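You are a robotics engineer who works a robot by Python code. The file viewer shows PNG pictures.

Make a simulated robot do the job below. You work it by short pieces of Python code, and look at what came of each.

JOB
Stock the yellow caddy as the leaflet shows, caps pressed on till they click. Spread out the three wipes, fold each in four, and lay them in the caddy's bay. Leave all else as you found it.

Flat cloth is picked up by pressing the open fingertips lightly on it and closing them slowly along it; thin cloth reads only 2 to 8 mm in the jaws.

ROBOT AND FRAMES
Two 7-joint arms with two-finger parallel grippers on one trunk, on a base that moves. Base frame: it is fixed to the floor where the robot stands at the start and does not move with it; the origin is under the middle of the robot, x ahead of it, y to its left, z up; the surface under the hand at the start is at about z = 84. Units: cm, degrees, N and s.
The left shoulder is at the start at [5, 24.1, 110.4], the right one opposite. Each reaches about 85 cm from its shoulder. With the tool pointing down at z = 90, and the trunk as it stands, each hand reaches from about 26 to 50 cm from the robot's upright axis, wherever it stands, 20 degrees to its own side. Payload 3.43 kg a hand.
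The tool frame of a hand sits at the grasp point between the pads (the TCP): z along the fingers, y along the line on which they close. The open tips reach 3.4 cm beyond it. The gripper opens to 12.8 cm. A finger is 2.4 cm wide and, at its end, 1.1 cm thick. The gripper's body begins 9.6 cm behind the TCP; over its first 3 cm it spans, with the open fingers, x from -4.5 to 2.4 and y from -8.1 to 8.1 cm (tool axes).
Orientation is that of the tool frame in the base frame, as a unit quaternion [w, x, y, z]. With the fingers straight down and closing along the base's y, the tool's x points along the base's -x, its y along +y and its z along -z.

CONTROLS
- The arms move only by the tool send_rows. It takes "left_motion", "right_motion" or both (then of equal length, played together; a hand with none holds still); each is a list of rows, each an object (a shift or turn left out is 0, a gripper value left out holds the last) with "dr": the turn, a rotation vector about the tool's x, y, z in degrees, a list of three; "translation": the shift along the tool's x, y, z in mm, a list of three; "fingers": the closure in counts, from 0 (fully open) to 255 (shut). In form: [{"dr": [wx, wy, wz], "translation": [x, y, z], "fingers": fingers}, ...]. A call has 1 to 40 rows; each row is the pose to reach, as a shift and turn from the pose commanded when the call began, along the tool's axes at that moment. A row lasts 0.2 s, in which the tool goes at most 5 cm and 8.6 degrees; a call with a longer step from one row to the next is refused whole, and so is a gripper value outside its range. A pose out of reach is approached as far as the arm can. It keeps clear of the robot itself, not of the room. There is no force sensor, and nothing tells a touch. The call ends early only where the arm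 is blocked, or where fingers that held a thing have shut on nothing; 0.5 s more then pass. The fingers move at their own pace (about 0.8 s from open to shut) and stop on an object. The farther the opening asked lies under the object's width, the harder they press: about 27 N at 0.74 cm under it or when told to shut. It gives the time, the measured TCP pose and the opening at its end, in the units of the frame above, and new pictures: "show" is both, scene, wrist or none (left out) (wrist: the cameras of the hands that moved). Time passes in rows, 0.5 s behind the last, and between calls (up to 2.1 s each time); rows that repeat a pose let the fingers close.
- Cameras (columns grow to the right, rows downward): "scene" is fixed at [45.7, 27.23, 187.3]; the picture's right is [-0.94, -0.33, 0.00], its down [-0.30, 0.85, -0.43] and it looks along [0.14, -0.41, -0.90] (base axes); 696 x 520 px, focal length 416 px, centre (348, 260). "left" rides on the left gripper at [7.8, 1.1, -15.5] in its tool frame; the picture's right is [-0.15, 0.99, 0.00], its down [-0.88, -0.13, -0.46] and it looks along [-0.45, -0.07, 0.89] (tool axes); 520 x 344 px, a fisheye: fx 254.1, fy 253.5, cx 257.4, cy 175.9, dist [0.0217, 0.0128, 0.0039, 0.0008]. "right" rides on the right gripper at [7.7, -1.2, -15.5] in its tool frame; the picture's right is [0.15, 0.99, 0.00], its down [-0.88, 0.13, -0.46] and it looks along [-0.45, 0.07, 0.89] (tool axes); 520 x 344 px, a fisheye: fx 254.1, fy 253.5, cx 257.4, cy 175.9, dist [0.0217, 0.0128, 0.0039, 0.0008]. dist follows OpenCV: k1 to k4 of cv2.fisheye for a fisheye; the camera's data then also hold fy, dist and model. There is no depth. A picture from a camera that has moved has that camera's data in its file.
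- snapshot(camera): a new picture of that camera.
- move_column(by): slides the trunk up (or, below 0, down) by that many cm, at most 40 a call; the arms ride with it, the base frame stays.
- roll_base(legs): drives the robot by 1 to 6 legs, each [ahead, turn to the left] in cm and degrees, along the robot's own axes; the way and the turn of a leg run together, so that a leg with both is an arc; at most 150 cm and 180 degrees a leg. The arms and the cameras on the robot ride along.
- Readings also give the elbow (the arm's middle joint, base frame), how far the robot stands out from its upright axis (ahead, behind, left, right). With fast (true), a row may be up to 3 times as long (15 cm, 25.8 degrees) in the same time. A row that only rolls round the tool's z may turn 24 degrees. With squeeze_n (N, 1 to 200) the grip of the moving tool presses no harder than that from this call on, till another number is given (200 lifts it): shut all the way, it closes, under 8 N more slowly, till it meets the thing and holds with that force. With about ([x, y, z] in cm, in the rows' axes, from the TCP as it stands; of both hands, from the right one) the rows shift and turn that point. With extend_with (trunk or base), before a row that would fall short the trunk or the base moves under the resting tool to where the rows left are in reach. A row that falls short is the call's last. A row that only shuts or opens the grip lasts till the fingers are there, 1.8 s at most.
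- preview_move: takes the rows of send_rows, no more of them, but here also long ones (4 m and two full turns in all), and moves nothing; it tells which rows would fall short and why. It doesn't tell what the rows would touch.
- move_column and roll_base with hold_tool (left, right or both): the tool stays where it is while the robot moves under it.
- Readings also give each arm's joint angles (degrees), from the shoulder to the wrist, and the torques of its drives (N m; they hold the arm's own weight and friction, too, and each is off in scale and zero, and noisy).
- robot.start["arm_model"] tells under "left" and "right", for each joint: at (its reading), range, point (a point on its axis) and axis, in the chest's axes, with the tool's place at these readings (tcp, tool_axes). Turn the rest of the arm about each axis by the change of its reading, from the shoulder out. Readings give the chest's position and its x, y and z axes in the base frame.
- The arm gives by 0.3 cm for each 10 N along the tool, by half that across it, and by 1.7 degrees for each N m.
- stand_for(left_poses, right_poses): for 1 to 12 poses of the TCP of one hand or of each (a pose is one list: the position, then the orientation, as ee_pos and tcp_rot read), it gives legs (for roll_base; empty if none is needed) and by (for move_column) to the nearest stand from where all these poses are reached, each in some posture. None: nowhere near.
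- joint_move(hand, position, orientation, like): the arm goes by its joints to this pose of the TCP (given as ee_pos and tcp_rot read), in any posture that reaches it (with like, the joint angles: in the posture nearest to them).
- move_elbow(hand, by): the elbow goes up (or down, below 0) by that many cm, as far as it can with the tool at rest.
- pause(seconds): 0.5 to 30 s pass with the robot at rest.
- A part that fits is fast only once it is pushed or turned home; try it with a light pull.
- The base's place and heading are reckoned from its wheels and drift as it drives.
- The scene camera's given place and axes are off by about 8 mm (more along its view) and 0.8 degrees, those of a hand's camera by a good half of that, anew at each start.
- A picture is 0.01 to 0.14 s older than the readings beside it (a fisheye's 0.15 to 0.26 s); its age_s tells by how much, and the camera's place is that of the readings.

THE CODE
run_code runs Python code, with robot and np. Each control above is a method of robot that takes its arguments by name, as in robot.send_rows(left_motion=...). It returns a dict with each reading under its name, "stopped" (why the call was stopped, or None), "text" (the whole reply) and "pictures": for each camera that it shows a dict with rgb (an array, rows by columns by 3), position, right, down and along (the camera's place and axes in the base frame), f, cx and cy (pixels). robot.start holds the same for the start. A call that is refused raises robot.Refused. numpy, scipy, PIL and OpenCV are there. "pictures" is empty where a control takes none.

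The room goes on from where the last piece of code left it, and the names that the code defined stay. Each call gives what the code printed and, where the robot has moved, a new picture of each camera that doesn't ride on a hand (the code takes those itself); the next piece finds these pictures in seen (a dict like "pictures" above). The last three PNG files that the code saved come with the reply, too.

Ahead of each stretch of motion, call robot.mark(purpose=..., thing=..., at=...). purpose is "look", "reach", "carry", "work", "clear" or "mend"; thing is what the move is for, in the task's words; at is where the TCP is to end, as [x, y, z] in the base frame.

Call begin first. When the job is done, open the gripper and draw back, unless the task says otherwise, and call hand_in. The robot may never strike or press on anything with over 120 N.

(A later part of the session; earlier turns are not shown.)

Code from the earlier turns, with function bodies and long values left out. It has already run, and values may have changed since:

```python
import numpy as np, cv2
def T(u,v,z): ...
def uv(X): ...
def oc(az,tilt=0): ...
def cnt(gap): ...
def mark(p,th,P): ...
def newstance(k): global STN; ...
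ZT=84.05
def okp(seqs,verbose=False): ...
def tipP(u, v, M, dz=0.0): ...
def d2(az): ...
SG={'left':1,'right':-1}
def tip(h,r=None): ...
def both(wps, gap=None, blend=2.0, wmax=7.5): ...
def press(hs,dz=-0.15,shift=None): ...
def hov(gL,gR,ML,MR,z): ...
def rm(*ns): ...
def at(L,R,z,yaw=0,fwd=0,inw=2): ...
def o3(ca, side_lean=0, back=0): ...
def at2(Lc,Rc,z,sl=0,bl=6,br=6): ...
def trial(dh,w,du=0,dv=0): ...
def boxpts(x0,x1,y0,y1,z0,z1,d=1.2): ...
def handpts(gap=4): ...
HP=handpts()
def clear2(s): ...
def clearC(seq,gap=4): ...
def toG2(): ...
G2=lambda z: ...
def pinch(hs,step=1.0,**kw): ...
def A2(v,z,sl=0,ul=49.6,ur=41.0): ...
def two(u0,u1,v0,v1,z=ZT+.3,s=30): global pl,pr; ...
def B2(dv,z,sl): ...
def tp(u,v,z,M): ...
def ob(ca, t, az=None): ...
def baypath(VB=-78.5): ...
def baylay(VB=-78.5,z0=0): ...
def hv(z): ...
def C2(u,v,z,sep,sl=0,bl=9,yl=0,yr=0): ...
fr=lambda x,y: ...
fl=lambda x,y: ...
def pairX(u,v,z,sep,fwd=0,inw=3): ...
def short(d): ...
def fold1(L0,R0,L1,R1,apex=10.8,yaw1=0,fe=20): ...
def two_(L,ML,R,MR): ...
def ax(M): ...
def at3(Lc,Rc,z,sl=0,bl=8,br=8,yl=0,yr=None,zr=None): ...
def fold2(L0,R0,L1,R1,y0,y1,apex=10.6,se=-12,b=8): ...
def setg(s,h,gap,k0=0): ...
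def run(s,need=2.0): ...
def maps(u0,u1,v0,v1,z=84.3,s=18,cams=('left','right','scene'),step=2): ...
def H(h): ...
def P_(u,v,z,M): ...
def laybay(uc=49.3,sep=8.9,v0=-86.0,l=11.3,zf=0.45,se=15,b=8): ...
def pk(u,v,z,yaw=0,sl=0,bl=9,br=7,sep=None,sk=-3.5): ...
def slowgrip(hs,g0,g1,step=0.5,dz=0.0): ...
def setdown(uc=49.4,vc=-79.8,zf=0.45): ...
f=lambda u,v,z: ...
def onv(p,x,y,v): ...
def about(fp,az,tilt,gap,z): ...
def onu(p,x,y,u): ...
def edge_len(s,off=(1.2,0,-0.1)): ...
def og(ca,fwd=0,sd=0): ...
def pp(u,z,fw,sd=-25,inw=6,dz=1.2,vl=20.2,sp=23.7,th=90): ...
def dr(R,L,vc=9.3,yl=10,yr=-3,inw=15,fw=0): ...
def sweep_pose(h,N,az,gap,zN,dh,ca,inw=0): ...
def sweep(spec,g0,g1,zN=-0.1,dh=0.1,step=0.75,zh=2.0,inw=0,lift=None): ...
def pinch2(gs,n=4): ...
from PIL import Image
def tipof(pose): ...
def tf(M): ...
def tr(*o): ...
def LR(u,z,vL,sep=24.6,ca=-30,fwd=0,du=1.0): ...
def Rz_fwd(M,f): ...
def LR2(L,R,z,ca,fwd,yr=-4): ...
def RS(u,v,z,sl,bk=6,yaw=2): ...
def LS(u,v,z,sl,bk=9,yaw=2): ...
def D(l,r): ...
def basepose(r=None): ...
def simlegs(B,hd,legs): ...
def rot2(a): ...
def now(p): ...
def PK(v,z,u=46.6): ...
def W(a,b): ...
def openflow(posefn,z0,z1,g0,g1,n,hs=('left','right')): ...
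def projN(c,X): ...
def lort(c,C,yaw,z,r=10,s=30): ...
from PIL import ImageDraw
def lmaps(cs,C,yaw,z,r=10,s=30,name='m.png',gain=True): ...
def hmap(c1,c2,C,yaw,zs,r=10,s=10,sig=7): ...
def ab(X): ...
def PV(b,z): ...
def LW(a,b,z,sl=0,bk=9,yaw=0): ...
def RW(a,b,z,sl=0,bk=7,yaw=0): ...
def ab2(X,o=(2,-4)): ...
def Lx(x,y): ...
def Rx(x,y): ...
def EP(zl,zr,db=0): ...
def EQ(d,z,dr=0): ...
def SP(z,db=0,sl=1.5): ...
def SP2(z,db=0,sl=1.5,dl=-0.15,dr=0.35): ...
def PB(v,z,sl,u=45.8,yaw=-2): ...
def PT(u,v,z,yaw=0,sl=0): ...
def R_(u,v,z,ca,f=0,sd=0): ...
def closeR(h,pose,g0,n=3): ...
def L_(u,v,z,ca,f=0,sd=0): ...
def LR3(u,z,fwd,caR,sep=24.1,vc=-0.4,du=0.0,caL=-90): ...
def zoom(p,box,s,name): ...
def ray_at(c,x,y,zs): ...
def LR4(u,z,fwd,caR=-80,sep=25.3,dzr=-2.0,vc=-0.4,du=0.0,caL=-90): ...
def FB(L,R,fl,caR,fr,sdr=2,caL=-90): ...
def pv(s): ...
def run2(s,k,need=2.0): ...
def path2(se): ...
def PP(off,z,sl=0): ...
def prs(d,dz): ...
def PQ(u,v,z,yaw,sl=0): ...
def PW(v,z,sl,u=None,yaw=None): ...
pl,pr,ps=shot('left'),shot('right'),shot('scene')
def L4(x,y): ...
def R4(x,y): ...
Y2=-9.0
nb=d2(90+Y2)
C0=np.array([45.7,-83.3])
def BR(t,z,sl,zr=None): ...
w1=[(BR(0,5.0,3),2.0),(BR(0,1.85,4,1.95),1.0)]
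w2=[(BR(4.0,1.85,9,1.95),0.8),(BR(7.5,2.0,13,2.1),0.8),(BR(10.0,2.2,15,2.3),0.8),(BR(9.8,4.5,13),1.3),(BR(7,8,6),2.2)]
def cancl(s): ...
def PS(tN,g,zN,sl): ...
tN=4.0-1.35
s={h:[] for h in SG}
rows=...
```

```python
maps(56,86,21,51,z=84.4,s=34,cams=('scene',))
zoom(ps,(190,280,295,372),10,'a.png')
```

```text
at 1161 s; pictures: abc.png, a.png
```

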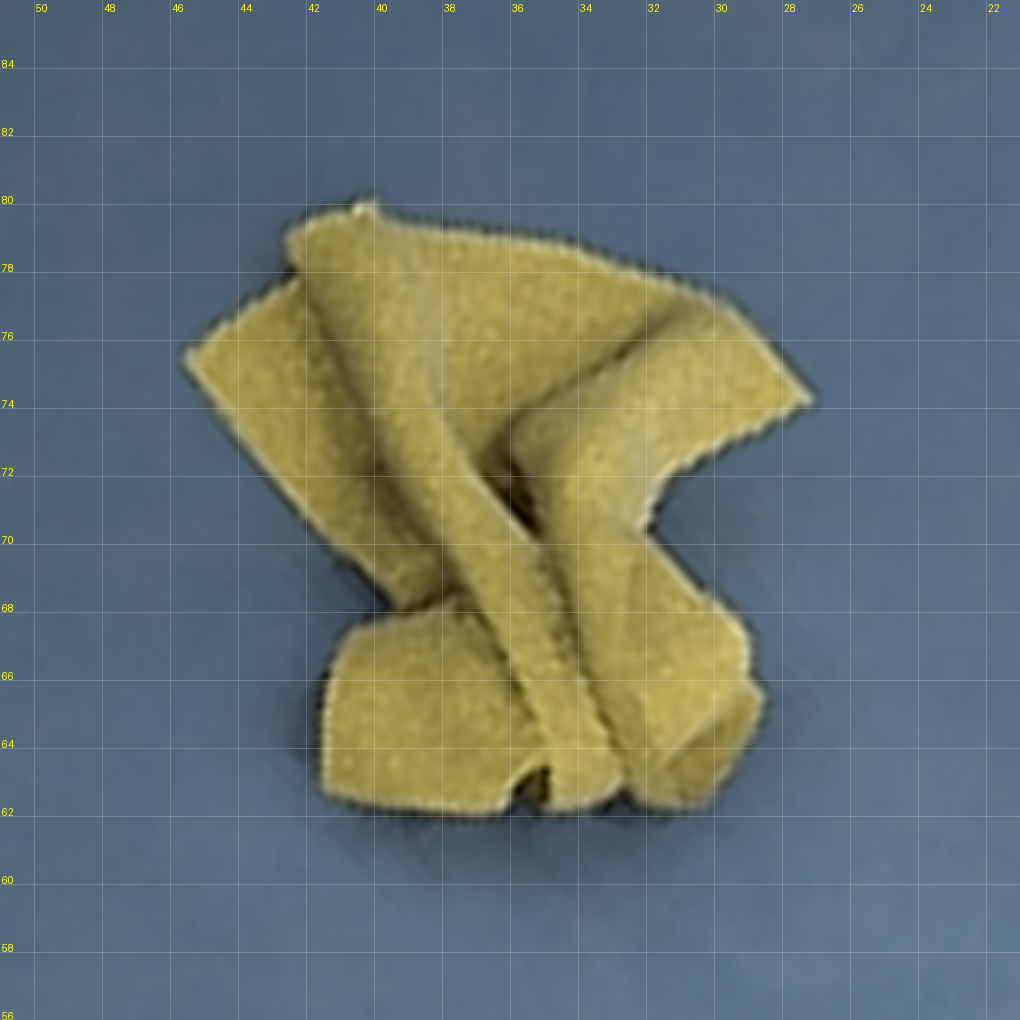

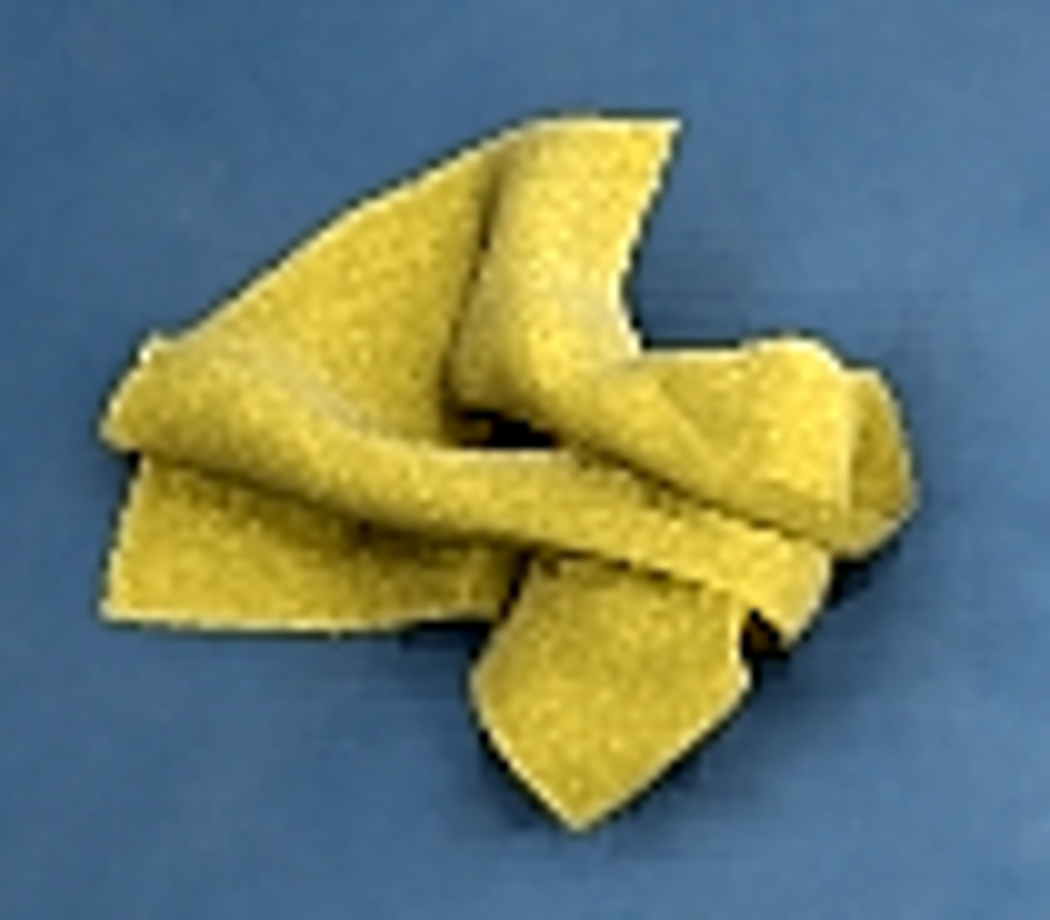

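View /workdir/runs/start0

```text
1.5G	/workdir/runs/start0
460K	/workdir/runs/start0/a.png
608K	/workdir/runs/start0/ab.png
504K	/workdir/runs/start0/abc.png
1.1M	/workdir/runs/start0/abc2.png
396K	/workdir/runs/start0/b.png
392K	/workdir/runs/start0/c.png
628K	/workdir/runs/start0/c1.png
212K	/workdir/runs/start0/l.png
444K	/workdir/runs/start0/l2.png
876K	/workdir/runs/start0/m.png
4.0K	/workdir/runs/start0/now.json
404K	/workdir/runs/start0/o.png
1.1G	/workdir/runs/start0/pics
4.0K	/workdir/runs/start0/pics/000_left.json
204K	/workdir/runs/start0/pics/000_left.png
4.0K	/workdir/runs/start0/pics/000_right.json
224K	/workdir/runs/start0/pics/000_right.png
4.0K	/workdir/runs/start0/pics/000_scene.json
536K	/workdir/runs/start0/pics/000_scene.png
4.0K	/workdir/runs/start0/pics/001_scene.json
536K	/workdir/runs/start0/pics/001_scene.png
4.0K	/workdir/runs/start0/pics/002_scene.json
536K	/workdir/runs/start0/pics/002_scene.png
4.0K	/workdir/runs/start0/pics/003_left.json
204K	/workdir/runs/start0/pics/003_left.png
4.0K	/workdir/runs/start0/pics/004_right.json
224K	/workdir/runs/start0/pics/004_right.png
4.0K	/workdir/runs/start0/pics/005_scene.json
536K	/workdir/runs/start0/pics/005_scene.png
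4.0K	/workdir/runs/start0/pics/006_scene.json
536K	/workdir/runs/start0/pics/006_scene.png
4.0K	/workdir/runs/start0/pics/007_scene.json
536K	/workdir/runs/start0/pics/007_scene.png
4.0K	/workdir/runs/start0/pics/008_scene.json
536K	/workdir/runs/start0/pics/008_scene.png
4.0K	/workdir/runs/start0/pics/009_scene.json
536K	/workdir/runs/start0/pics/009_scene.png
4.0K	/workdir/runs/start0/pics/010_scene.json
536K	/workdir/runs/start0/pics/010_scene.png
4.0K	/workdir/runs/start0/pics/011_scene.json
536K	/workdir/runs/start0/pics/011_scene.png
4.0K	/workdir/runs/start0/pics/012_scene.json
536K	/workdir/runs/start0/pics/012_scene.png
4.0K	/workdir/runs/start0/pics/013_scene.json
536K	/workdir/runs/start0/pics/013_scene.png
4.0K	/workdir/runs/start0/pics/014_scene.json
536K	/workdir/runs/start0/pics/014_scene.png
4.0K	/workdir/runs/start0/pics/015_scene.json
536K	/workdir/runs/start0/pics/015_scene.png
4.0K	/workdir/runs/start0/pics/016_scene.json
536K	/workdir/runs/start0/pics/016_scene.png
4.0K	/workdir/runs/start0/pics/017_scene.json
536K	/workdir/runs/start0/pics/017_scene.png
4.0K	/workdir/runs/start0/pics/018_scene.json
536K	/workdir/runs/start0/pics/018_scene.png
4.0K	/workdir/runs/start0/pics/019_left.json
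208K	/workdir/runs/start0/pics/019_left.png
4.0K	/workdir/runs/start0/pics/020_left.json
204K	/workdir/runs/start0/pics/020_left.png
4.0K	/workdir/runs/start0/pics/021_left.json
208K	/workdir/runs/start0/pics/021_left.png
4.0K	/workdir/runs/start0/pics/022_left.json
204K	/workdir/runs/start0/pics/022_left.png
4.0K	/workdir/runs/start0/pics/023_left.json
208K	/workdir/runs/start0/pics/023_left.png
4.0K	/workdir/runs/start0/pics/024_left.json
208K	/workdir/runs/start0/pics/024_left.png
4.0K	/workdir/runs/start0/pics/025_right.json
224K	/workdir/runs/start0/pics/025_right.png
4.0K	/workdir/runs/start0/pics/026_right.json
224K	/workdir/runs/start0/pics/026_right.png
4.0K	/workdir/runs/start0/pics/027_right.json
228K	/workdir/runs/start0/pics/027_right.png
4.0K	/workdir/runs/start0/pics/028_right.json
224K	/workdir/runs/start0/pics/028_right.png
4.0K	/workdir/runs/start0/pics/029_right.json
228K	/workdir/runs/start0/pics/029_right.png
4.0K	/workdir/runs/start0/pics/030_right.json
228K	/workdir/runs/start0/pics/030_right.png
4.0K	/workdir/runs/start0/pics/031_scene.json
528K	/workdir/runs/start0/pics/031_scene.png
4.0K	/workdir/runs/start0/pics/032_scene.json
528K	/workdir/runs/start0/pics/032_scene.png
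4.0K	/workdir/runs/start0/pics/033_left.json
208K	/workdir/runs/start0/pics/033_left.png
4.0K	/workdir/runs/start0/pics/034_left.json
208K	/workdir/runs/start0/pics/034_left.png
4.0K	/workdir/runs/start0/pics/035_left.json
204K	/workdir/runs/start0/pics/035_left.png
4.0K	/workdir/runs/start0/pics/036_left.json
208K	/workdir/runs/start0/pics/036_left.png
4.0K	/workdir/runs/start0/pics/037_right.json
220K	/workdir/runs/start0/pics/037_right.png
4.0K	/workdir/runs/start0/pics/038_right.json
224K	/workdir/runs/start0/pics/038_right.png
4.0K	/workdir/runs/start0/pics/039_right.json
224K	/workdir/runs/start0/pics/039_right.png
4.0K	/workdir/runs/start0/pics/040_right.json
224K	/workdir/runs/start0/pics/040_right.png
4.0K	/workdir/runs/start0/pics/041_scene.json
528K	/workdir/runs/start0/pics/041_scene.png
4.0K	/workdir/runs/start0/pics/042_scene.json
528K	/workdir/runs/start0/pics/042_scene.png
4.0K	/workdir/runs/start0/pics/043_scene.json
528K	/workdir/runs/start0/pics/043_scene.png
4.0K	/workdir/runs/start0/pics/044_scene.json
528K	/workdir/runs/start0/pics/044_scene.png
4.0K	/workdir/runs/start0/pics/046_scene.json
528K	/workdir/runs/start0/pics/046_scene.png
4.0K	/workdir/runs/start0/pics/049_right.json
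216K	/workdir/runs/start0/pics/049_right.png
4.0K	/workdir/runs/start0/pics/050_right.json
220K	/workdir/runs/start0/pics/050_right.png
4.0K	/workdir/runs/start0/pics/051_right.json
224K	/workdir/runs/start0/pics/051_right.png
4.0K	/workdir/runs/start0/pics/052_right.json
220K	/workdir/runs/start0/pics/052_right.png
4.0K	/workdir/runs/start0/pics/053_scene.json
516K	/workdir/runs/start0/pics/053_scene.png
4.0K	/workdir/runs/start0/pics/054_scene.json
516K	/workdir/runs/start0/pics/054_scene.png
4.0K	/workdir/runs/start0/pics/055_scene.json
516K	/workdir/runs/start0/pics/055_scene.png
4.0K	/workdir/runs/start0/pics/056_scene.json
516K	/workdir/runs/start0/pics/056_scene.png
4.0K	/workdir/runs/start0/pics/057_scene.json
516K	/workdir/runs/start0/pics/057_scene.png
4.0K	/workdir/runs/start0/pics/060_right.json
196K	/workdir/runs/start0/pics/060_right.png
4.0K	/workdir/runs/start0/pics/061_right.json
200K	/workdir/runs/start0/pics/061_right.png
4.0K	/workdir/runs/start0/pics/062_right.json
196K	/workdir/runs/start0/pics/062_right.png
4.0K	/workdir/runs/start0/pics/063_right.json
196K	/workdir/runs/start0/pics/063_right.png
4.0K	/workdir/runs/start0/pics/064_scene.json
520K	/workdir/runs/start0/pics/064_scene.png
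4.0K	/workdir/runs/start0/pics/065_scene.json
520K	/workdir/runs/start0/pics/065_scene.png
4.0K	/workdir/runs/start0/pics/066_scene.json
520K	/workdir/runs/start0/pics/066_scene.png
4.0K	/workdir/runs/start0/pics/067_scene.json
520K	/workdir/runs/start0/pics/067_scene.png
4.0K	/workdir/runs/start0/pics/068_scene.json
520K	/workdir/runs/start0/pics/068_scene.png
4.0K	/workdir/runs/start0/pics/069_right.json
200K	/workdir/runs/start0/pics/069_right.png
4.0K	/workdir/runs/start0/pics/070_right.json
200K	/workdir/runs/start0/pics/070_right.png
4.0K	/workdir/runs/start0/pics/071_right.json
196K	/workdir/runs/start0/pics/071_right.png
4.0K	/workdir/runs/start0/pics/072_right.json
200K	/workdir/runs/start0/pics/072_right.png
4.0K	/workdir/runs/start0/pics/075_scene.json
524K	/workdir/runs/start0/pics/075_scene.png
4.0K	/workdir/runs/start0/pics/076_right.json
200K	/workdir/runs/start0/pics/076_right.png
4.0K	/workdir/runs/start0/pics/077_right.json
200K	/workdir/runs/start0/pics/077_right.png
4.0K	/workdir/runs/start0/pics/078_right.json
200K	/workdir/runs/start0/pics/078_right.png
4.0K	/workdir/runs/start0/pics/079_right.json
200K	/workdir/runs/start0/pics/079_right.png
4.0K	/workdir/runs/start0/pics/080_scene.json
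524K	/workdir/runs/start0/pics/080_scene.png
4.0K	/workdir/runs/start0/pics/083_right.json
196K	/workdir/runs/start0/pics/083_right.png
4.0K	/workdir/runs/start0/pics/084_right.json
196K	/workdir/runs/start0/pics/084_right.png
4.0K	/workdir/runs/start0/pics/085_right.json
196K	/workdir/runs/start0/pics/085_right.png
4.0K	/workdir/runs/start0/pics/086_right.json
196K	/workdir/runs/start0/pics/086_right.png
4.0K	/workdir/runs/start0/pics/087_scene.json
524K	/workdir/runs/start0/pics/087_scene.png
4.0K	/workdir/runs/start0/pics/089_right.json
188K	/workdir/runs/start0/pics/089_right.png
4.0K	/workdir/runs/start0/pics/090_right.json
192K	/workdir/runs/start0/pics/090_right.png
< truncated lines 181-6583 >
528K	/workdir/runs/start0/pics/898_scene.png
4.0K	/workdir/runs/start0/pics/901_scene.json
524K	/workdir/runs/start0/pics/901_scene.png
4.0K	/workdir/runs/start0/pics/902_scene.json
524K	/workdir/runs/start0/pics/902_scene.png
4.0K	/workdir/runs/start0/pics/903_left.json
188K	/workdir/runs/start0/pics/903_left.png
4.0K	/workdir/runs/start0/pics/904_right.json
208K	/workdir/runs/start0/pics/904_right.png
4.0K	/workdir/runs/start0/pics/905_scene.json
524K	/workdir/runs/start0/pics/905_scene.png
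4.0K	/workdir/runs/start0/pics/906_scene.json
524K	/workdir/runs/start0/pics/906_scene.png
4.0K	/workdir/runs/start0/pics/908_left.json
204K	/workdir/runs/start0/pics/908_left.png
4.0K	/workdir/runs/start0/pics/909_left.json
204K	/workdir/runs/start0/pics/909_left.png
4.0K	/workdir/runs/start0/pics/910_left.json
204K	/workdir/runs/start0/pics/910_left.png
4.0K	/workdir/runs/start0/pics/911_left.json
204K	/workdir/runs/start0/pics/911_left.png
4.0K	/workdir/runs/start0/pics/912_right.json
204K	/workdir/runs/start0/pics/912_right.png
4.0K	/workdir/runs/start0/pics/913_right.json
208K	/workdir/runs/start0/pics/913_right.png
4.0K	/workdir/runs/start0/pics/914_right.json
208K	/workdir/runs/start0/pics/914_right.png
4.0K	/workdir/runs/start0/pics/915_right.json
208K	/workdir/runs/start0/pics/915_right.png
4.0K	/workdir/runs/start0/pics/916_scene.json
528K	/workdir/runs/start0/pics/916_scene.png
4.0K	/workdir/runs/start0/pics/917_scene.json
528K	/workdir/runs/start0/pics/917_scene.png
4.0K	/workdir/runs/start0/pics/918_scene.json
528K	/workdir/runs/start0/pics/918_scene.png
4.0K	/workdir/runs/start0/pics/919_scene.json
528K	/workdir/runs/start0/pics/919_scene.png
4.0K	/workdir/runs/start0/pics/920_scene.json
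528K	/workdir/runs/start0/pics/920_scene.png
4.0K	/workdir/runs/start0/pics/924_left.json
192K	/workdir/runs/start0/pics/924_left.png
4.0K	/workdir/runs/start0/pics/925_left.json
196K	/workdir/runs/start0/pics/925_left.png
4.0K	/workdir/runs/start0/pics/926_left.json
196K	/workdir/runs/start0/pics/926_left.png
4.0K	/workdir/runs/start0/pics/927_left.json
196K	/workdir/runs/start0/pics/927_left.png
4.0K	/workdir/runs/start0/pics/928_right.json
216K	/workdir/runs/start0/pics/928_right.png
4.0K	/workdir/runs/start0/pics/929_right.json
220K	/workdir/runs/start0/pics/929_right.png
4.0K	/workdir/runs/start0/pics/930_right.json
220K	/workdir/runs/start0/pics/930_right.png
4.0K	/workdir/runs/start0/pics/931_right.json
220K	/workdir/runs/start0/pics/931_right.png
4.0K	/workdir/runs/start0/pics/932_scene.json
528K	/workdir/runs/start0/pics/932_scene.png
4.0K	/workdir/runs/start0/pics/933_scene.json
528K	/workdir/runs/start0/pics/933_scene.png
4.0K	/workdir/runs/start0/pics/934_scene.json
528K	/workdir/runs/start0/pics/934_scene.png
4.0K	/workdir/runs/start0/pics/935_scene.json
528K	/workdir/runs/start0/pics/935_scene.png
4.0K	/workdir/runs/start0/pics/936_scene.json
528K	/workdir/runs/start0/pics/936_scene.png
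4.0K	/workdir/runs/start0/pics/937_left.json
196K	/workdir/runs/start0/pics/937_left.png
4.0K	/workdir/runs/start0/pics/938_left.json
200K	/workdir/runs/start0/pics/938_left.png
4.0K	/workdir/runs/start0/pics/939_left.json
196K	/workdir/runs/start0/pics/939_left.png
4.0K	/workdir/runs/start0/pics/940_left.json
196K	/workdir/runs/start0/pics/940_left.png
4.0K	/workdir/runs/start0/pics/941_right.json
216K	/workdir/runs/start0/pics/941_right.png
4.0K	/workdir/runs/start0/pics/942_right.json
220K	/workdir/runs/start0/pics/942_right.png
4.0K	/workdir/runs/start0/pics/943_right.json
220K	/workdir/runs/start0/pics/943_right.png
4.0K	/workdir/runs/start0/pics/944_right.json
216K	/workdir/runs/start0/pics/944_right.png
4.0K	/workdir/runs/start0/pics/945_scene.json
528K	/workdir/runs/start0/pics/945_scene.png
4.0K	/workdir/runs/start0/pics/946_scene.json
528K	/workdir/runs/start0/pics/946_scene.png
4.0K	/workdir/runs/start0/pics/947_scene.json
528K	/workdir/runs/start0/pics/947_scene.png
4.0K	/workdir/runs/start0/pics/948_scene.json
528K	/workdir/runs/start0/pics/948_scene.png
4.0K	/workdir/runs/start0/pics/951_left.json
196K	/workdir/runs/start0/pics/951_left.png
4.0K	/workdir/runs/start0/pics/952_left.json
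196K	/workdir/runs/start0/pics/952_left.png
4.0K	/workdir/runs/start0/pics/953_left.json
192K	/workdir/runs/start0/pics/953_left.png
4.0K	/workdir/runs/start0/pics/954_left.json
192K	/workdir/runs/start0/pics/954_left.png
4.0K	/workdir/runs/start0/pics/955_right.json
216K	/workdir/runs/start0/pics/955_right.png
4.0K	/workdir/runs/start0/pics/956_right.json
220K	/workdir/runs/start0/pics/956_right.png
4.0K	/workdir/runs/start0/pics/957_right.json
220K	/workdir/runs/start0/pics/957_right.png
4.0K	/workdir/runs/start0/pics/958_right.json
220K	/workdir/runs/start0/pics/958_right.png
4.0K	/workdir/runs/start0/pics/959_scene.json
528K	/workdir/runs/start0/pics/959_scene.png
4.0K	/workdir/runs/start0/pics/960_scene.json
528K	/workdir/runs/start0/pics/960_scene.png
4.0K	/workdir/runs/start0/pics/961_scene.json
528K	/workdir/runs/start0/pics/961_scene.png
4.0K	/workdir/runs/start0/pics/962_scene.json
528K	/workdir/runs/start0/pics/962_scene.png
4.0K	/workdir/runs/start0/pics/963_scene.json
528K	/workdir/runs/start0/pics/963_scene.png
4.0K	/workdir/runs/start0/pics/966_left.json
200K	/workdir/runs/start0/pics/966_left.png
4.0K	/workdir/runs/start0/pics/967_left.json
200K	/workdir/runs/start0/pics/967_left.png
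4.0K	/workdir/runs/start0/pics/968_left.json
200K	/workdir/runs/start0/pics/968_left.png
4.0K	/workdir/runs/start0/pics/969_left.json
200K	/workdir/runs/start0/pics/969_left.png
4.0K	/workdir/runs/start0/pics/970_right.json
204K	/workdir/runs/start0/pics/970_right.png
4.0K	/workdir/runs/start0/pics/971_right.json
200K	/workdir/runs/start0/pics/971_right.png
4.0K	/workdir/runs/start0/pics/972_right.json
200K	/workdir/runs/start0/pics/972_right.png
4.0K	/workdir/runs/start0/pics/973_right.json
204K	/workdir/runs/start0/pics/973_right.png
4.0K	/workdir/runs/start0/pics/974_scene.json
528K	/workdir/runs/start0/pics/974_scene.png
4.0K	/workdir/runs/start0/pics/975_scene.json
528K	/workdir/runs/start0/pics/975_scene.png
4.0K	/workdir/runs/start0/pics/976_scene.json
528K	/workdir/runs/start0/pics/976_scene.png
4.0K	/workdir/runs/start0/pics/977_scene.json
528K	/workdir/runs/start0/pics/977_scene.png
4.0K	/workdir/runs/start0/pics/978_scene.json
528K	/workdir/runs/start0/pics/978_scene.png
4.0K	/workdir/runs/start0/pics/979_left.json
200K	/workdir/runs/start0/pics/979_left.png
4.0K	/workdir/runs/start0/pics/980_left.json
200K	/workdir/runs/start0/pics/980_left.png
4.0K	/workdir/runs/start0/pics/981_left.json
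200K	/workdir/runs/start0/pics/981_left.png
4.0K	/workdir/runs/start0/pics/982_left.json
200K	/workdir/runs/start0/pics/982_left.png
4.0K	/workdir/runs/start0/pics/983_left.json
204K	/workdir/runs/start0/pics/983_left.png
4.0K	/workdir/runs/start0/pics/984_left.json
200K	/workdir/runs/start0/pics/984_left.png
4.0K	/workdir/runs/start0/pics/985_left.json
200K	/workdir/runs/start0/pics/985_left.png
4.0K	/workdir/runs/start0/pics/986_left.json
200K	/workdir/runs/start0/pics/986_left.png
4.0K	/workdir/runs/start0/pics/987_right.json
204K	/workdir/runs/start0/pics/987_right.png
4.0K	/workdir/runs/start0/pics/988_right.json
200K	/workdir/runs/start0/pics/988_right.png
4.0K	/workdir/runs/start0/pics/989_right.json
204K	/workdir/runs/start0/pics/989_right.png
4.0K	/workdir/runs/start0/pics/990_right.json
204K	/workdir/runs/start0/pics/990_right.png
4.0K	/workdir/runs/start0/pics/991_right.json
204K	/workdir/runs/start0/pics/991_right.png
4.0K	/workdir/runs/start0/pics/992_right.json
200K	/workdir/runs/start0/pics/992_right.png
4.0K	/workdir/runs/start0/pics/993_right.json
204K	/workdir/runs/start0/pics/993_right.png
4.0K	/workdir/runs/start0/pics/994_right.json
204K	/workdir/runs/start0/pics/994_right.png
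0	/workdir/runs/start0/printed.txt
228K	/workdir/runs/start0/r.png
296K	/workdir/runs/start0/r2.png
500K	/workdir/runs/start0/s.png
104K	/workdir/runs/start0/t.png
740K	/workdir/runs/start0/w.png
```

```python
import os
print(os.getcwd(), sorted(os.listdir('.'))[:80])
pics=[k for k,v in globals().items() if isinstance(v,dict) and 'rgb' in v]
print(pics)
```

```text
/workdir/runs/start0 ['.link', '.mark', '.new', '.shown', 'a.png', 'ab.png', 'abc.png', 'abc2.png', 'b.png', 'c.png', 'c1.png', 'l.png', 'l2.png', 'm.png', 'now.json', 'o.png', 'pics', 'printed.txt', 'r.png', 'r2.png', 's.png', 't.png', 'w.png']
['p', 'S', 'R', 'Sc', 'cs', 'S1', 'ps', 'R2', 'S2', 'R3', 'S3', 'R3b', 'R5', 'R6', 'R7', 'R8', 'R9', 'R10', 'HS', 'tc', 'R11', 'R12', 'R13', 'R14', 'S4', 'R15', 'R16', 'R17', 'R18', 'R19', 'R20', 'R21', 'R22', 'R23', 'R24', 'R25', 'R26', 'R27', 'R28', 'R29', 'S5', 'R30', 'S6', 'R31', 'S7', 'R32', 'R33', 'S8', 'R34', 'R35', 'Sa', 'Sb', 'R36', 'R37', 'R38', 'R39', 'R40', 'R41', 'R42', 'R43', 'c42', 'c43', 'S9', 'R44', 'R45', 'R46', 'R47', 'R48', 'R49', 'S10', 'c35', 'R50', 'R51', 'R52', 'R53', 'R54', 'S11', 'R55', 'R56', 'c38', 'S12', 'R57', 'R58', 'pl', 'pr', 'GL0', 'GR0', 'GL1', 'GR1', 'HLp', 'HRp', 'cl', 'cr', 'cs_', 'cr2', 'cr3', 'cr4', 'cr5', 'cr6']
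at 1161 s; pictures: none, as the robot has not moved
```

```python
import glob,re
fs=sorted(glob.glob('pics/*_scene.png'),key=lambda f:int(re.findall(r'(\d+)_',f)[0]))
print(len(fs))
res=[]
for f in fs[::2]:
    a=np.asarray(Image.open(f).convert('RGB')).astype(int)[170:400,250:480]
    m=(a[...,0]-a[...,1]>35)&(a[...,2]-a[...,1]>3)&(a[...,0]>100)&(a[...,1]>60)
    res.append((int(m.sum()),f))
best=[];last=-99
for n,f in sorted(res,reverse=True):
    k=int(re.findall(r'(\d+)_',f)[0])
    if all(abs(k-b[2])>25 for b in best): best.append((n,f,k))
    if len(best)==6: break
print(best)
o=Image.new('RGB',(1800,1200))
for i,(n,f,k) in enumerate(sorted(best,key=lambda b:b[2])):
    im=Image.open(f).convert('RGB').crop((280,170,480,370)).resize((600,600),Image.LANCZOS); ImageDraw.Draw(im).text((5,5),str(k),fill=(255,255,0)); o.paste(im,(600*(i%3),600*(i//3)))
o.save('m.png')
```

```text
1173
[(9876, 'pics/2160_scene.png', 2160), (9494, 'pics/2187_scene.png', 2187), (8864, 'pics/2129_scene.png', 2129), (7710, 'pics/2470_scene.png', 2470), (6988, 'pics/3748_scene.png', 3748), (5888, 'pics/3617_scene.png', 3617)]
at 1161 s; pictures: m.png
```

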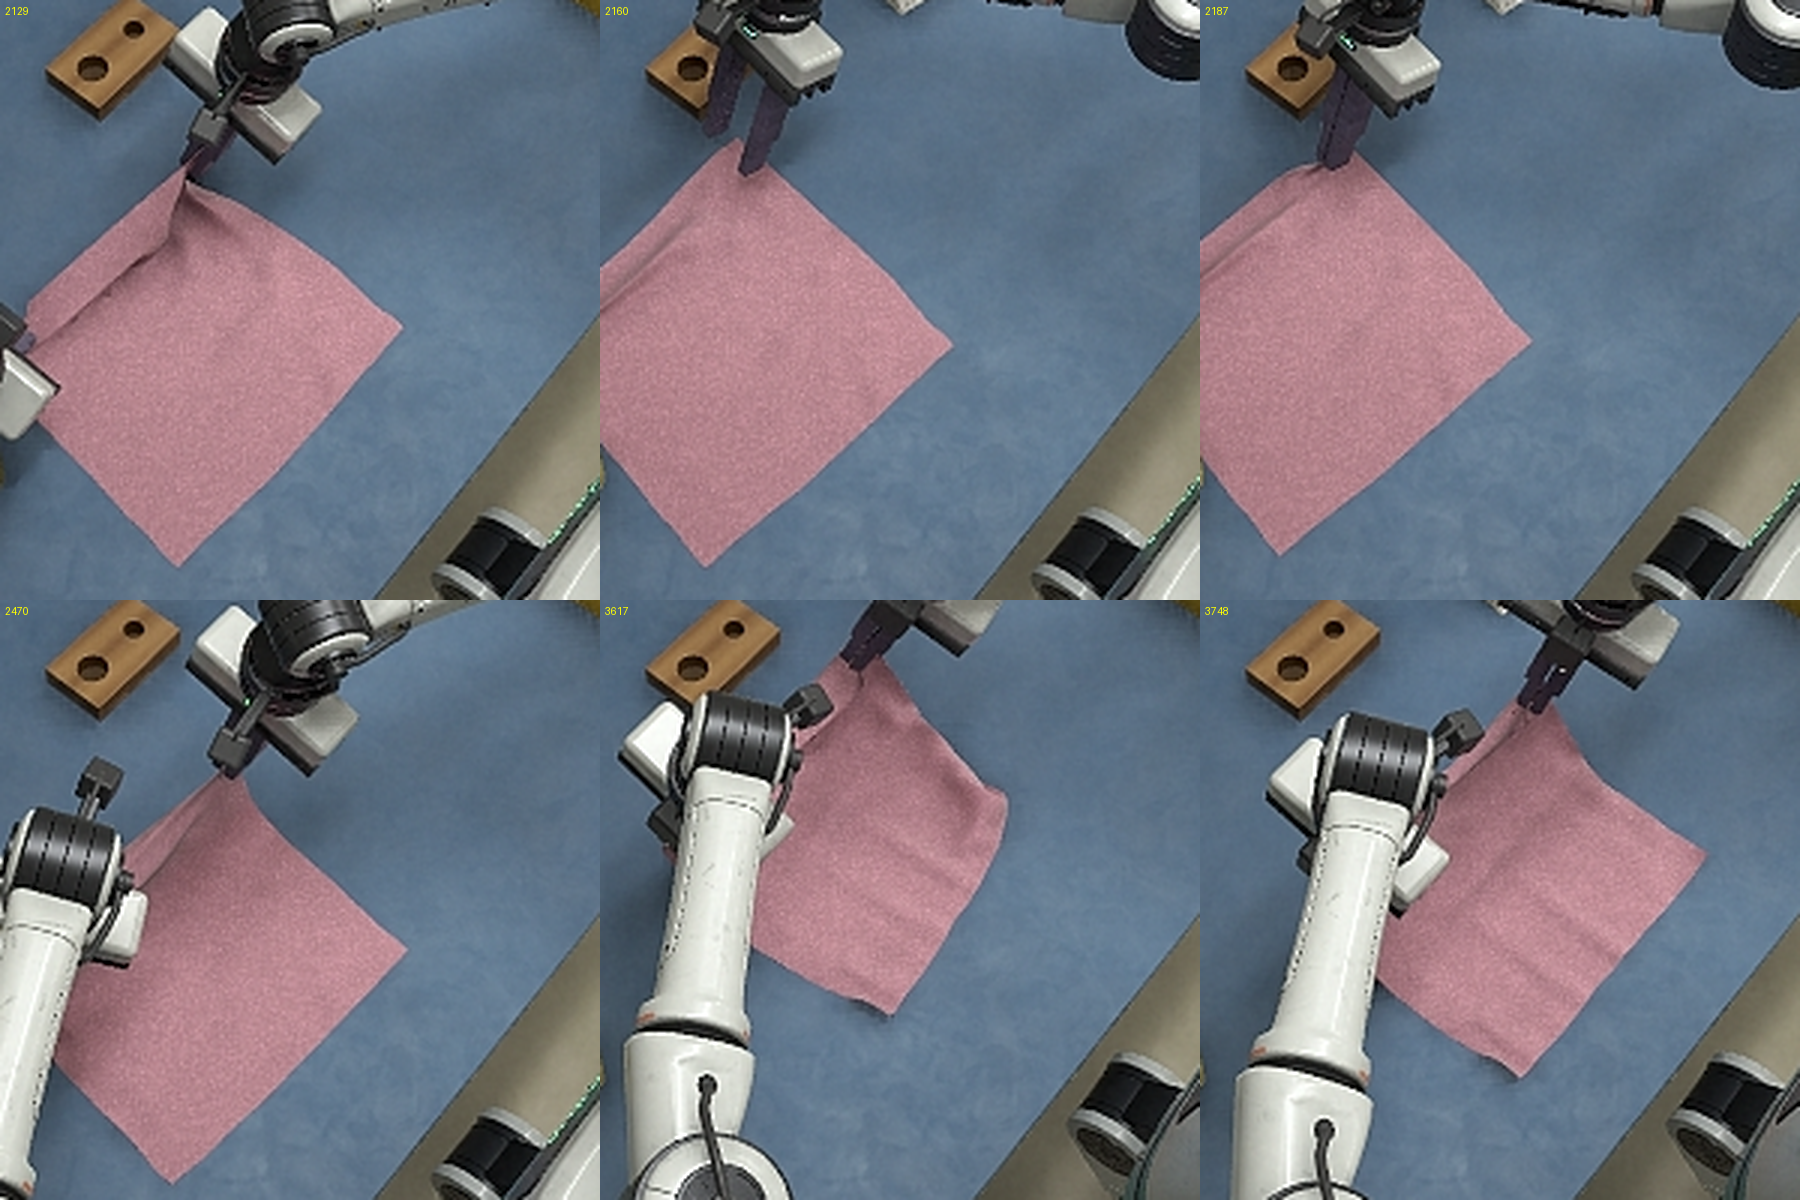

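```python
B,hd=basepose(); print(B,hd)
from scipy.optimize import fsolve
def f(x):
    b,h=simlegs(B,hd,[[-12,x[0]],[x[1],0]]); return [b[0]-11.6,b[1]-36]
x=fsolve(f,[-42,-70]); b,h=simlegs(B,hd,[[-12,x[0]],[x[1],0]]); print(x,b,h)
legs=[[-12,round(x[0],1)],[round(x[1],1),0],[0,round(-h,1)]]
w=[(pk(46.0,-77.5,16,-6,0,9,8,sep=9.6,sk=0),3)]
s=both(w); setg(s,'left',4.2); setg(s,'right',4.2)
mark('clear','pink wipe',w[-1][0]['left'][0])
if run(s):
    maps(32,62,-94,-40,z=ZT+2,s=14,cams=('left','right'))
    mark('reach','yellow wipe',T(75,43,ZT+3))
    cur=robot.roll_base(legs=legs); newstance(16)
    print(cur['stopped'],basepose(),tip('left'),tip('right'))
```

```text
[  9.48 -46.19] -52.267059665617595
[-42.15 -71.16] [11.6 36. ] -94.41858532243484
t 1162.1 stopped None
  left [ 51.36 -78.04 103.45] err [0.06 0.02 0.04] 0.2deg gap 4.2 [ 116.   26. -102.   72.  -59.   97.   93.]
  right [ 40.81 -76.9  103.43] err [0.06 0.05 0.01] 0.2deg gap 4.2 [ 105.    4.  -78.   83.  -81.   98. -146.]
None (array([12.52, 34.52]), np.float64(0.33294033438241044)) [ 63.27  47.6  100.06] [56.64 40.72 99.99]
at 1172 s; pictures: scene, abc.png
```

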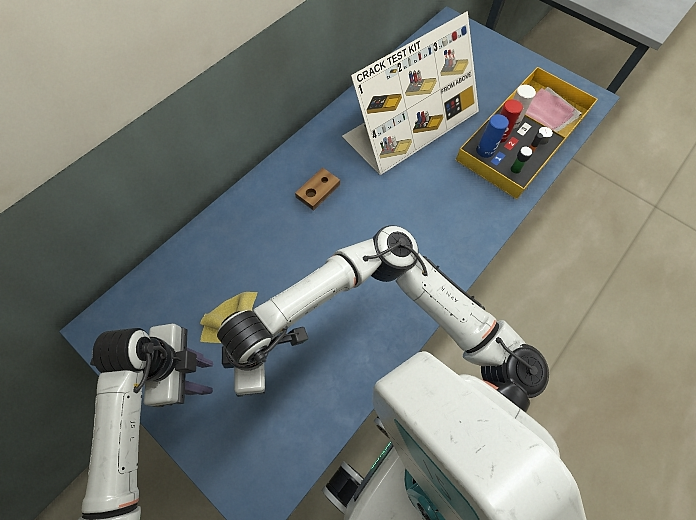

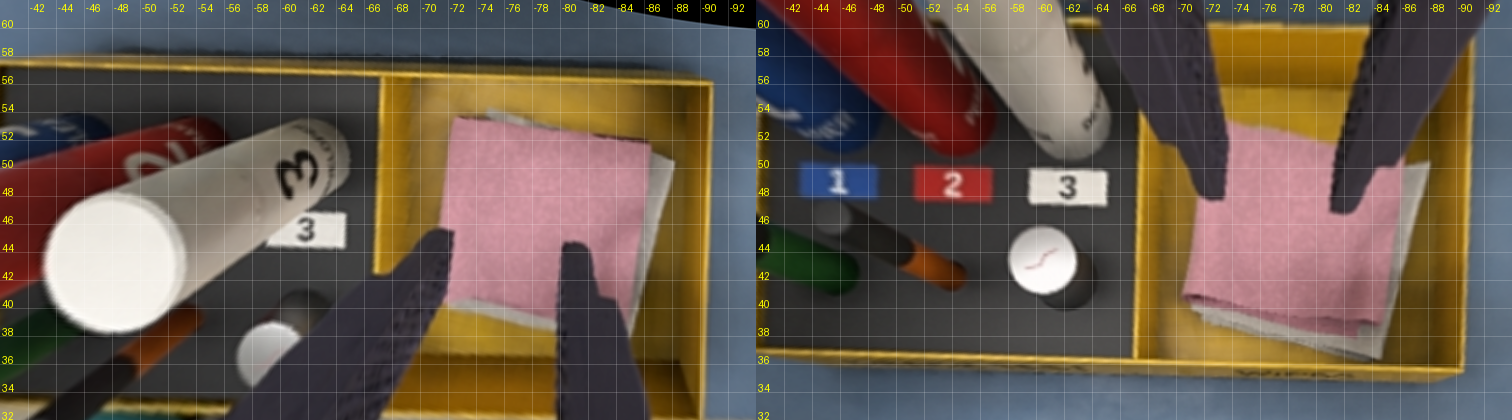

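```python
w=[(D(P_(66,54,15,oc(20,0)),P_(58,31,15,oc(195,-4))),3),
   (D(P_(69,54,13,oc(-15,6)),P_(64,24,13,oc(130,0))),3),
   (D(P_(72,50,11,oc(-40,12)),P_(69.5,23,11,oc(75,9))),3),
   (D(P_(73.5,46,8.5,oc(-49,15)),P_(73,26.5,8.5,oc(41,15))),3)]
s=both(w,wmax=8.2); print(len(s['left']),clear2(s))
mark('reach','yellow wipe',w[-1][0]['left'][0])
run2(s,14)
maps(58,84,22,50,z=84.4,s=22)
zoom(pl,(130,0,400,220),4,'a.png'); zoom(pr,(120,0,390,220),4,'b.png')
```

```text
25 [ 4.5  6.1  7.5  7.2  6.6  7.   8.4  9.6 10.1 11.  12.1 13.  13.3 12.6 11.8 11.6 12.3 12.7 12.7 12.5 11.4  9.6  8.2  7.4  7.2]
t 1177.7 stopped None
  left [72.9  46.55 95.89] err [-0.02 -0.11  0.06] 0.4deg gap 4.2 [102.  26. -96.  70. -78.  79.  -6.]
  right [72.39 25.93 95.82] err [ 0.05  0.01 -0.01] 0.2deg gap 4.2 [ 99.  22. -90.  71. -86.  82.   8.]
at 1178 s; pictures: scene, abc.png, a.png, b.png
```

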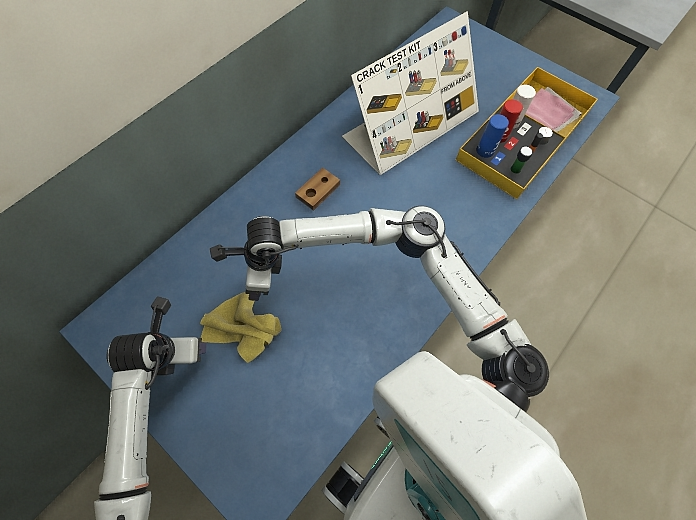

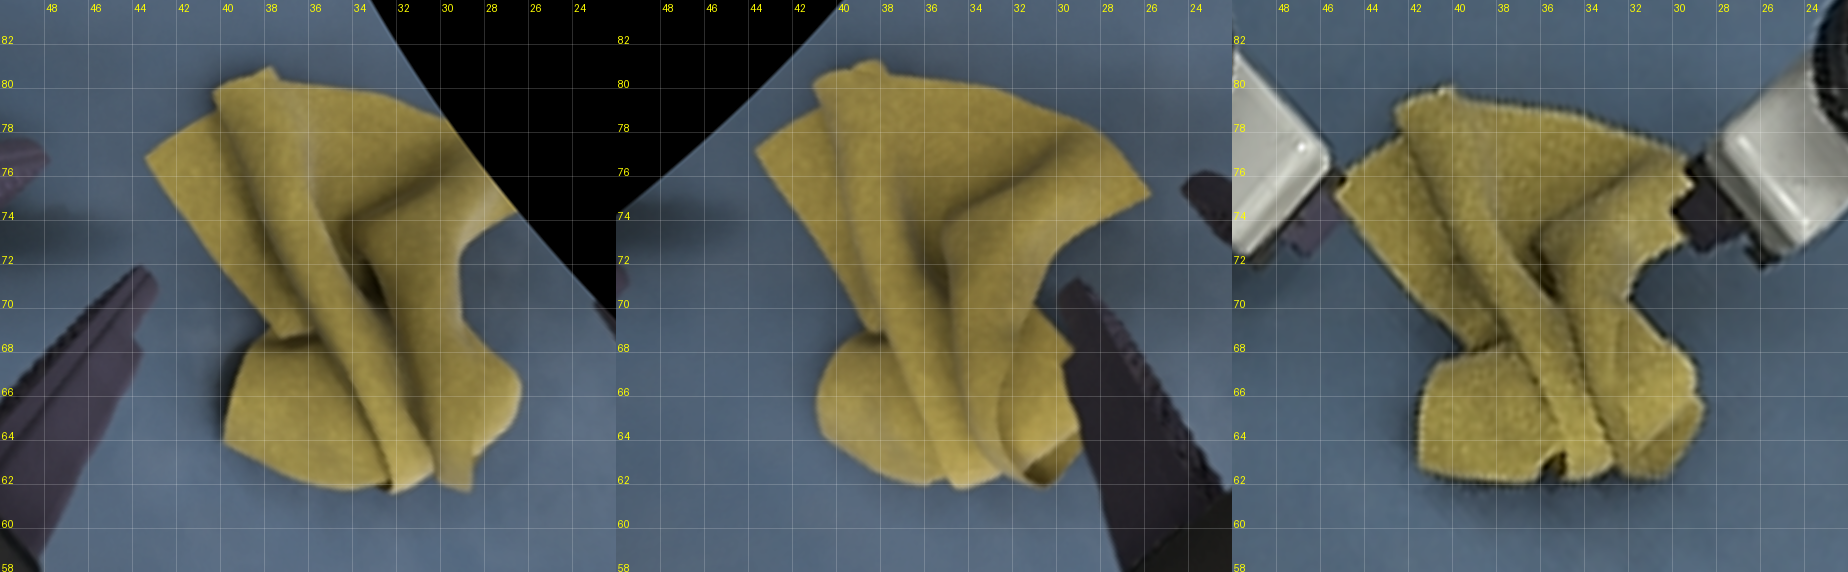

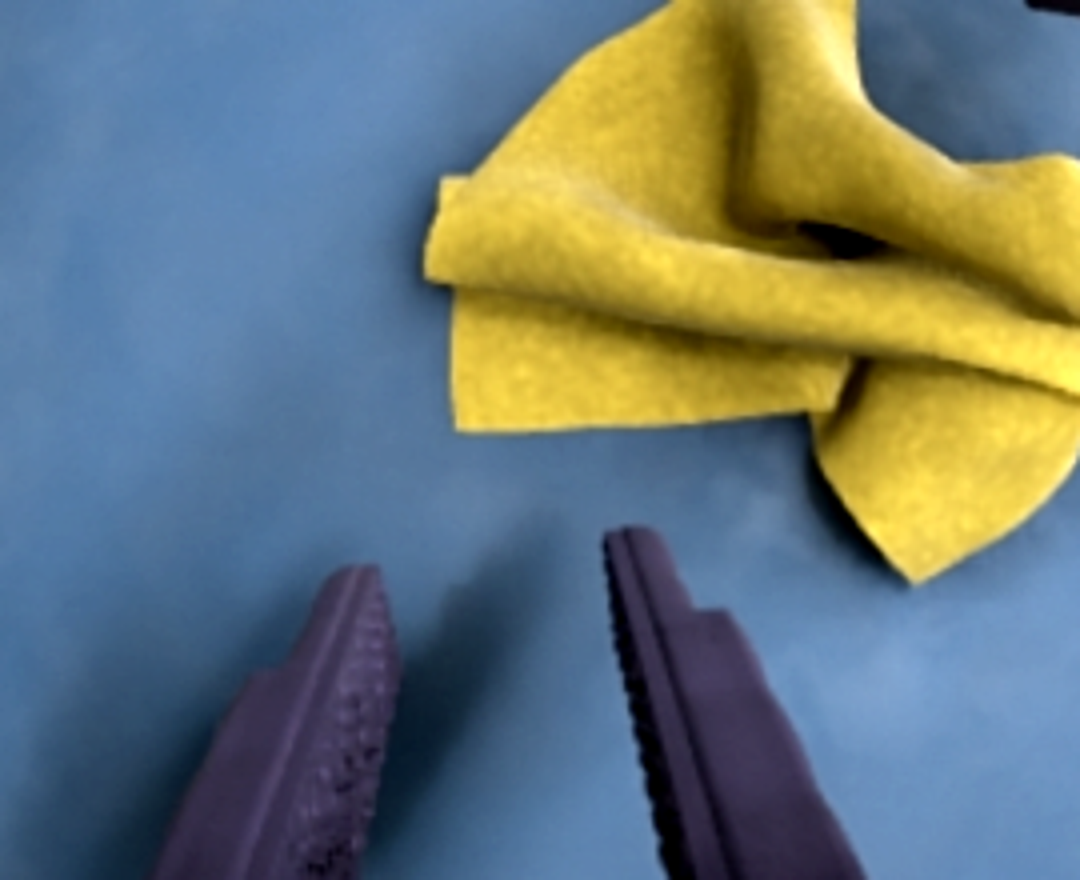

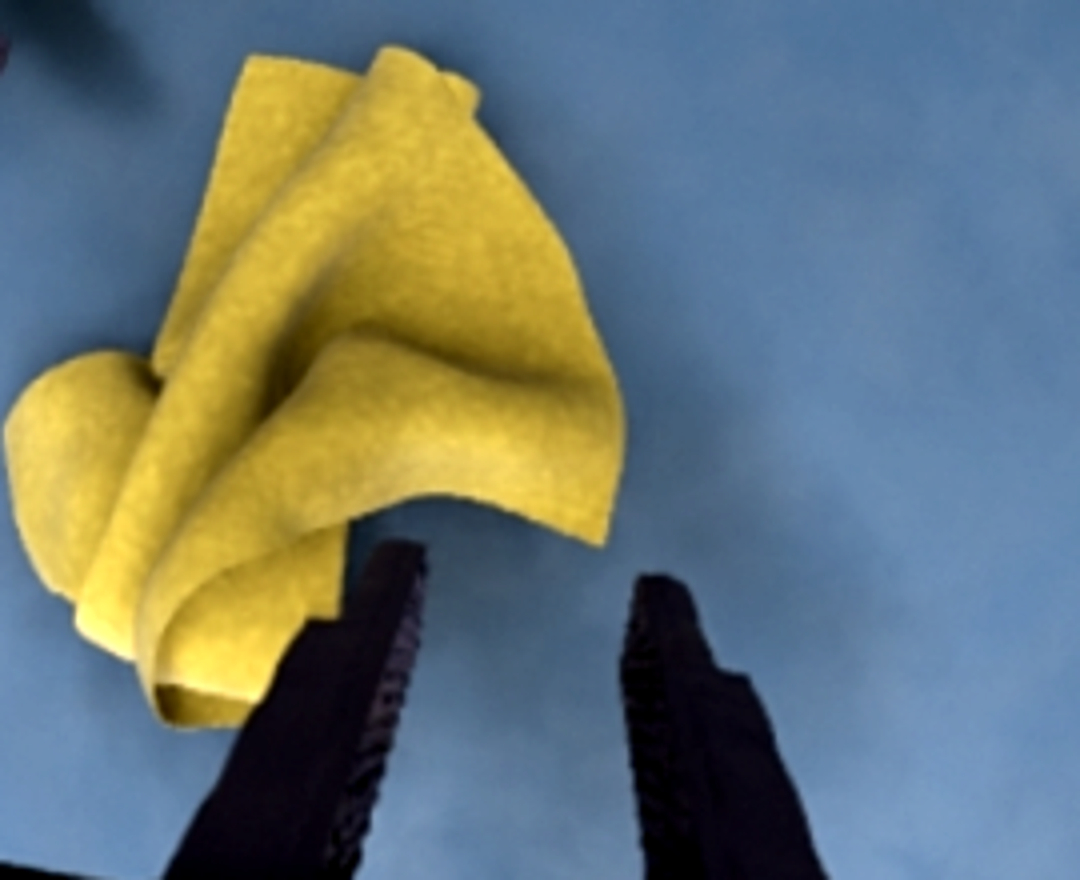

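```python
A=np.array([76.95,43.45]); Bc=np.array([75.2,25.8])
cA=A+1.7*d2(-56)+1.6*d2(-146); cB=Bc+1.8*d2(39)+1.6*d2(129); print(cA,cB)
for la,lb in [(6,6),(8,10),(10,12),(8,15),(12,15)]:
    w=[(D(P_(*(cA-0.8*d2(-56)),3.2,oc(-56,la)),P_(*(cB-0.5*d2(39)),3.8,oc(39,lb))),2),(D(tuple([tipP(*cA,oc(-56,la),0),oc(-56,la)]),tuple([tipP(*cB,oc(39,lb),0),oc(39,lb)])),1.2)]
    s=both(w); print(la,lb,okp(s),clear2(s).min())
```

```text
[76.57 41.15] [75.59 28.18]
6 6 True 0.1
8 10 True 0.2
10 12 True 0.3
8 15 True 0.2
12 15 True 0.4
at 1178 s; pictures: scene
```

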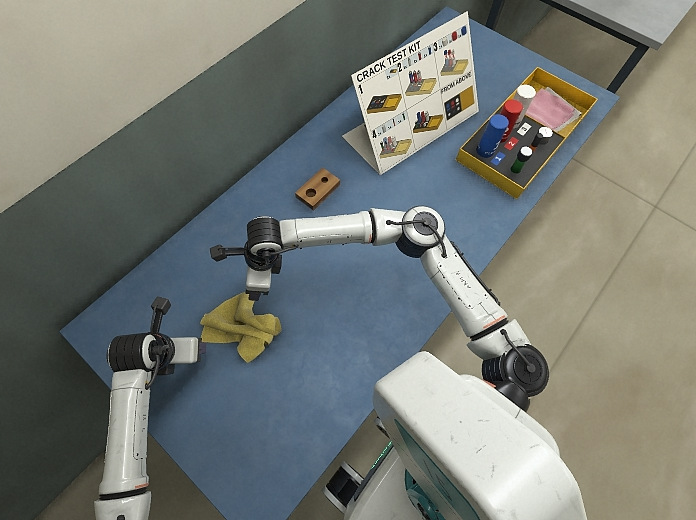

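```python
MB=oc(39,7)
w=[(D(P_(75,49,7.5,oc(-54,12)),P_(*(cB-0.3*d2(39)),4.0,MB)),1.8),(D(P_(75.5,48.5,6.5,oc(-56,10)),(tipP(*cB,MB,1.0),MB)),1.2)]
s=both(w,blend=1.0)
for dz in (0.2,-0.2):
    s['right'].append((tipP(*cB,MB,dz),MB,cnt(4.2))); s['left'].append(s['left'][-1])
print(clear2(s).min())
mark('reach','yellow wipe',s['right'][-1][0])
run(s)
maps(66,84,20,48,z=84.2,s=22,cams=('left','right'))
zoom(pr,(150,40,370,200),4,'b.png')
```

```text
5.9
t 1179.8 stopped None
  left [75.13 48.98 93.95] err [-0.04 -0.    0.05] 0.2deg gap 4.2 [100.  21. -96.  56. -77.  84. -22.]
  right [75.26 27.95 87.66] err [-0.01  0.04  0.29] 0.4deg gap 4.2 [ 92.   8. -93.  48. -86.  82.   1.]
at 1180 s; pictures: scene, abc.png, b.png
```

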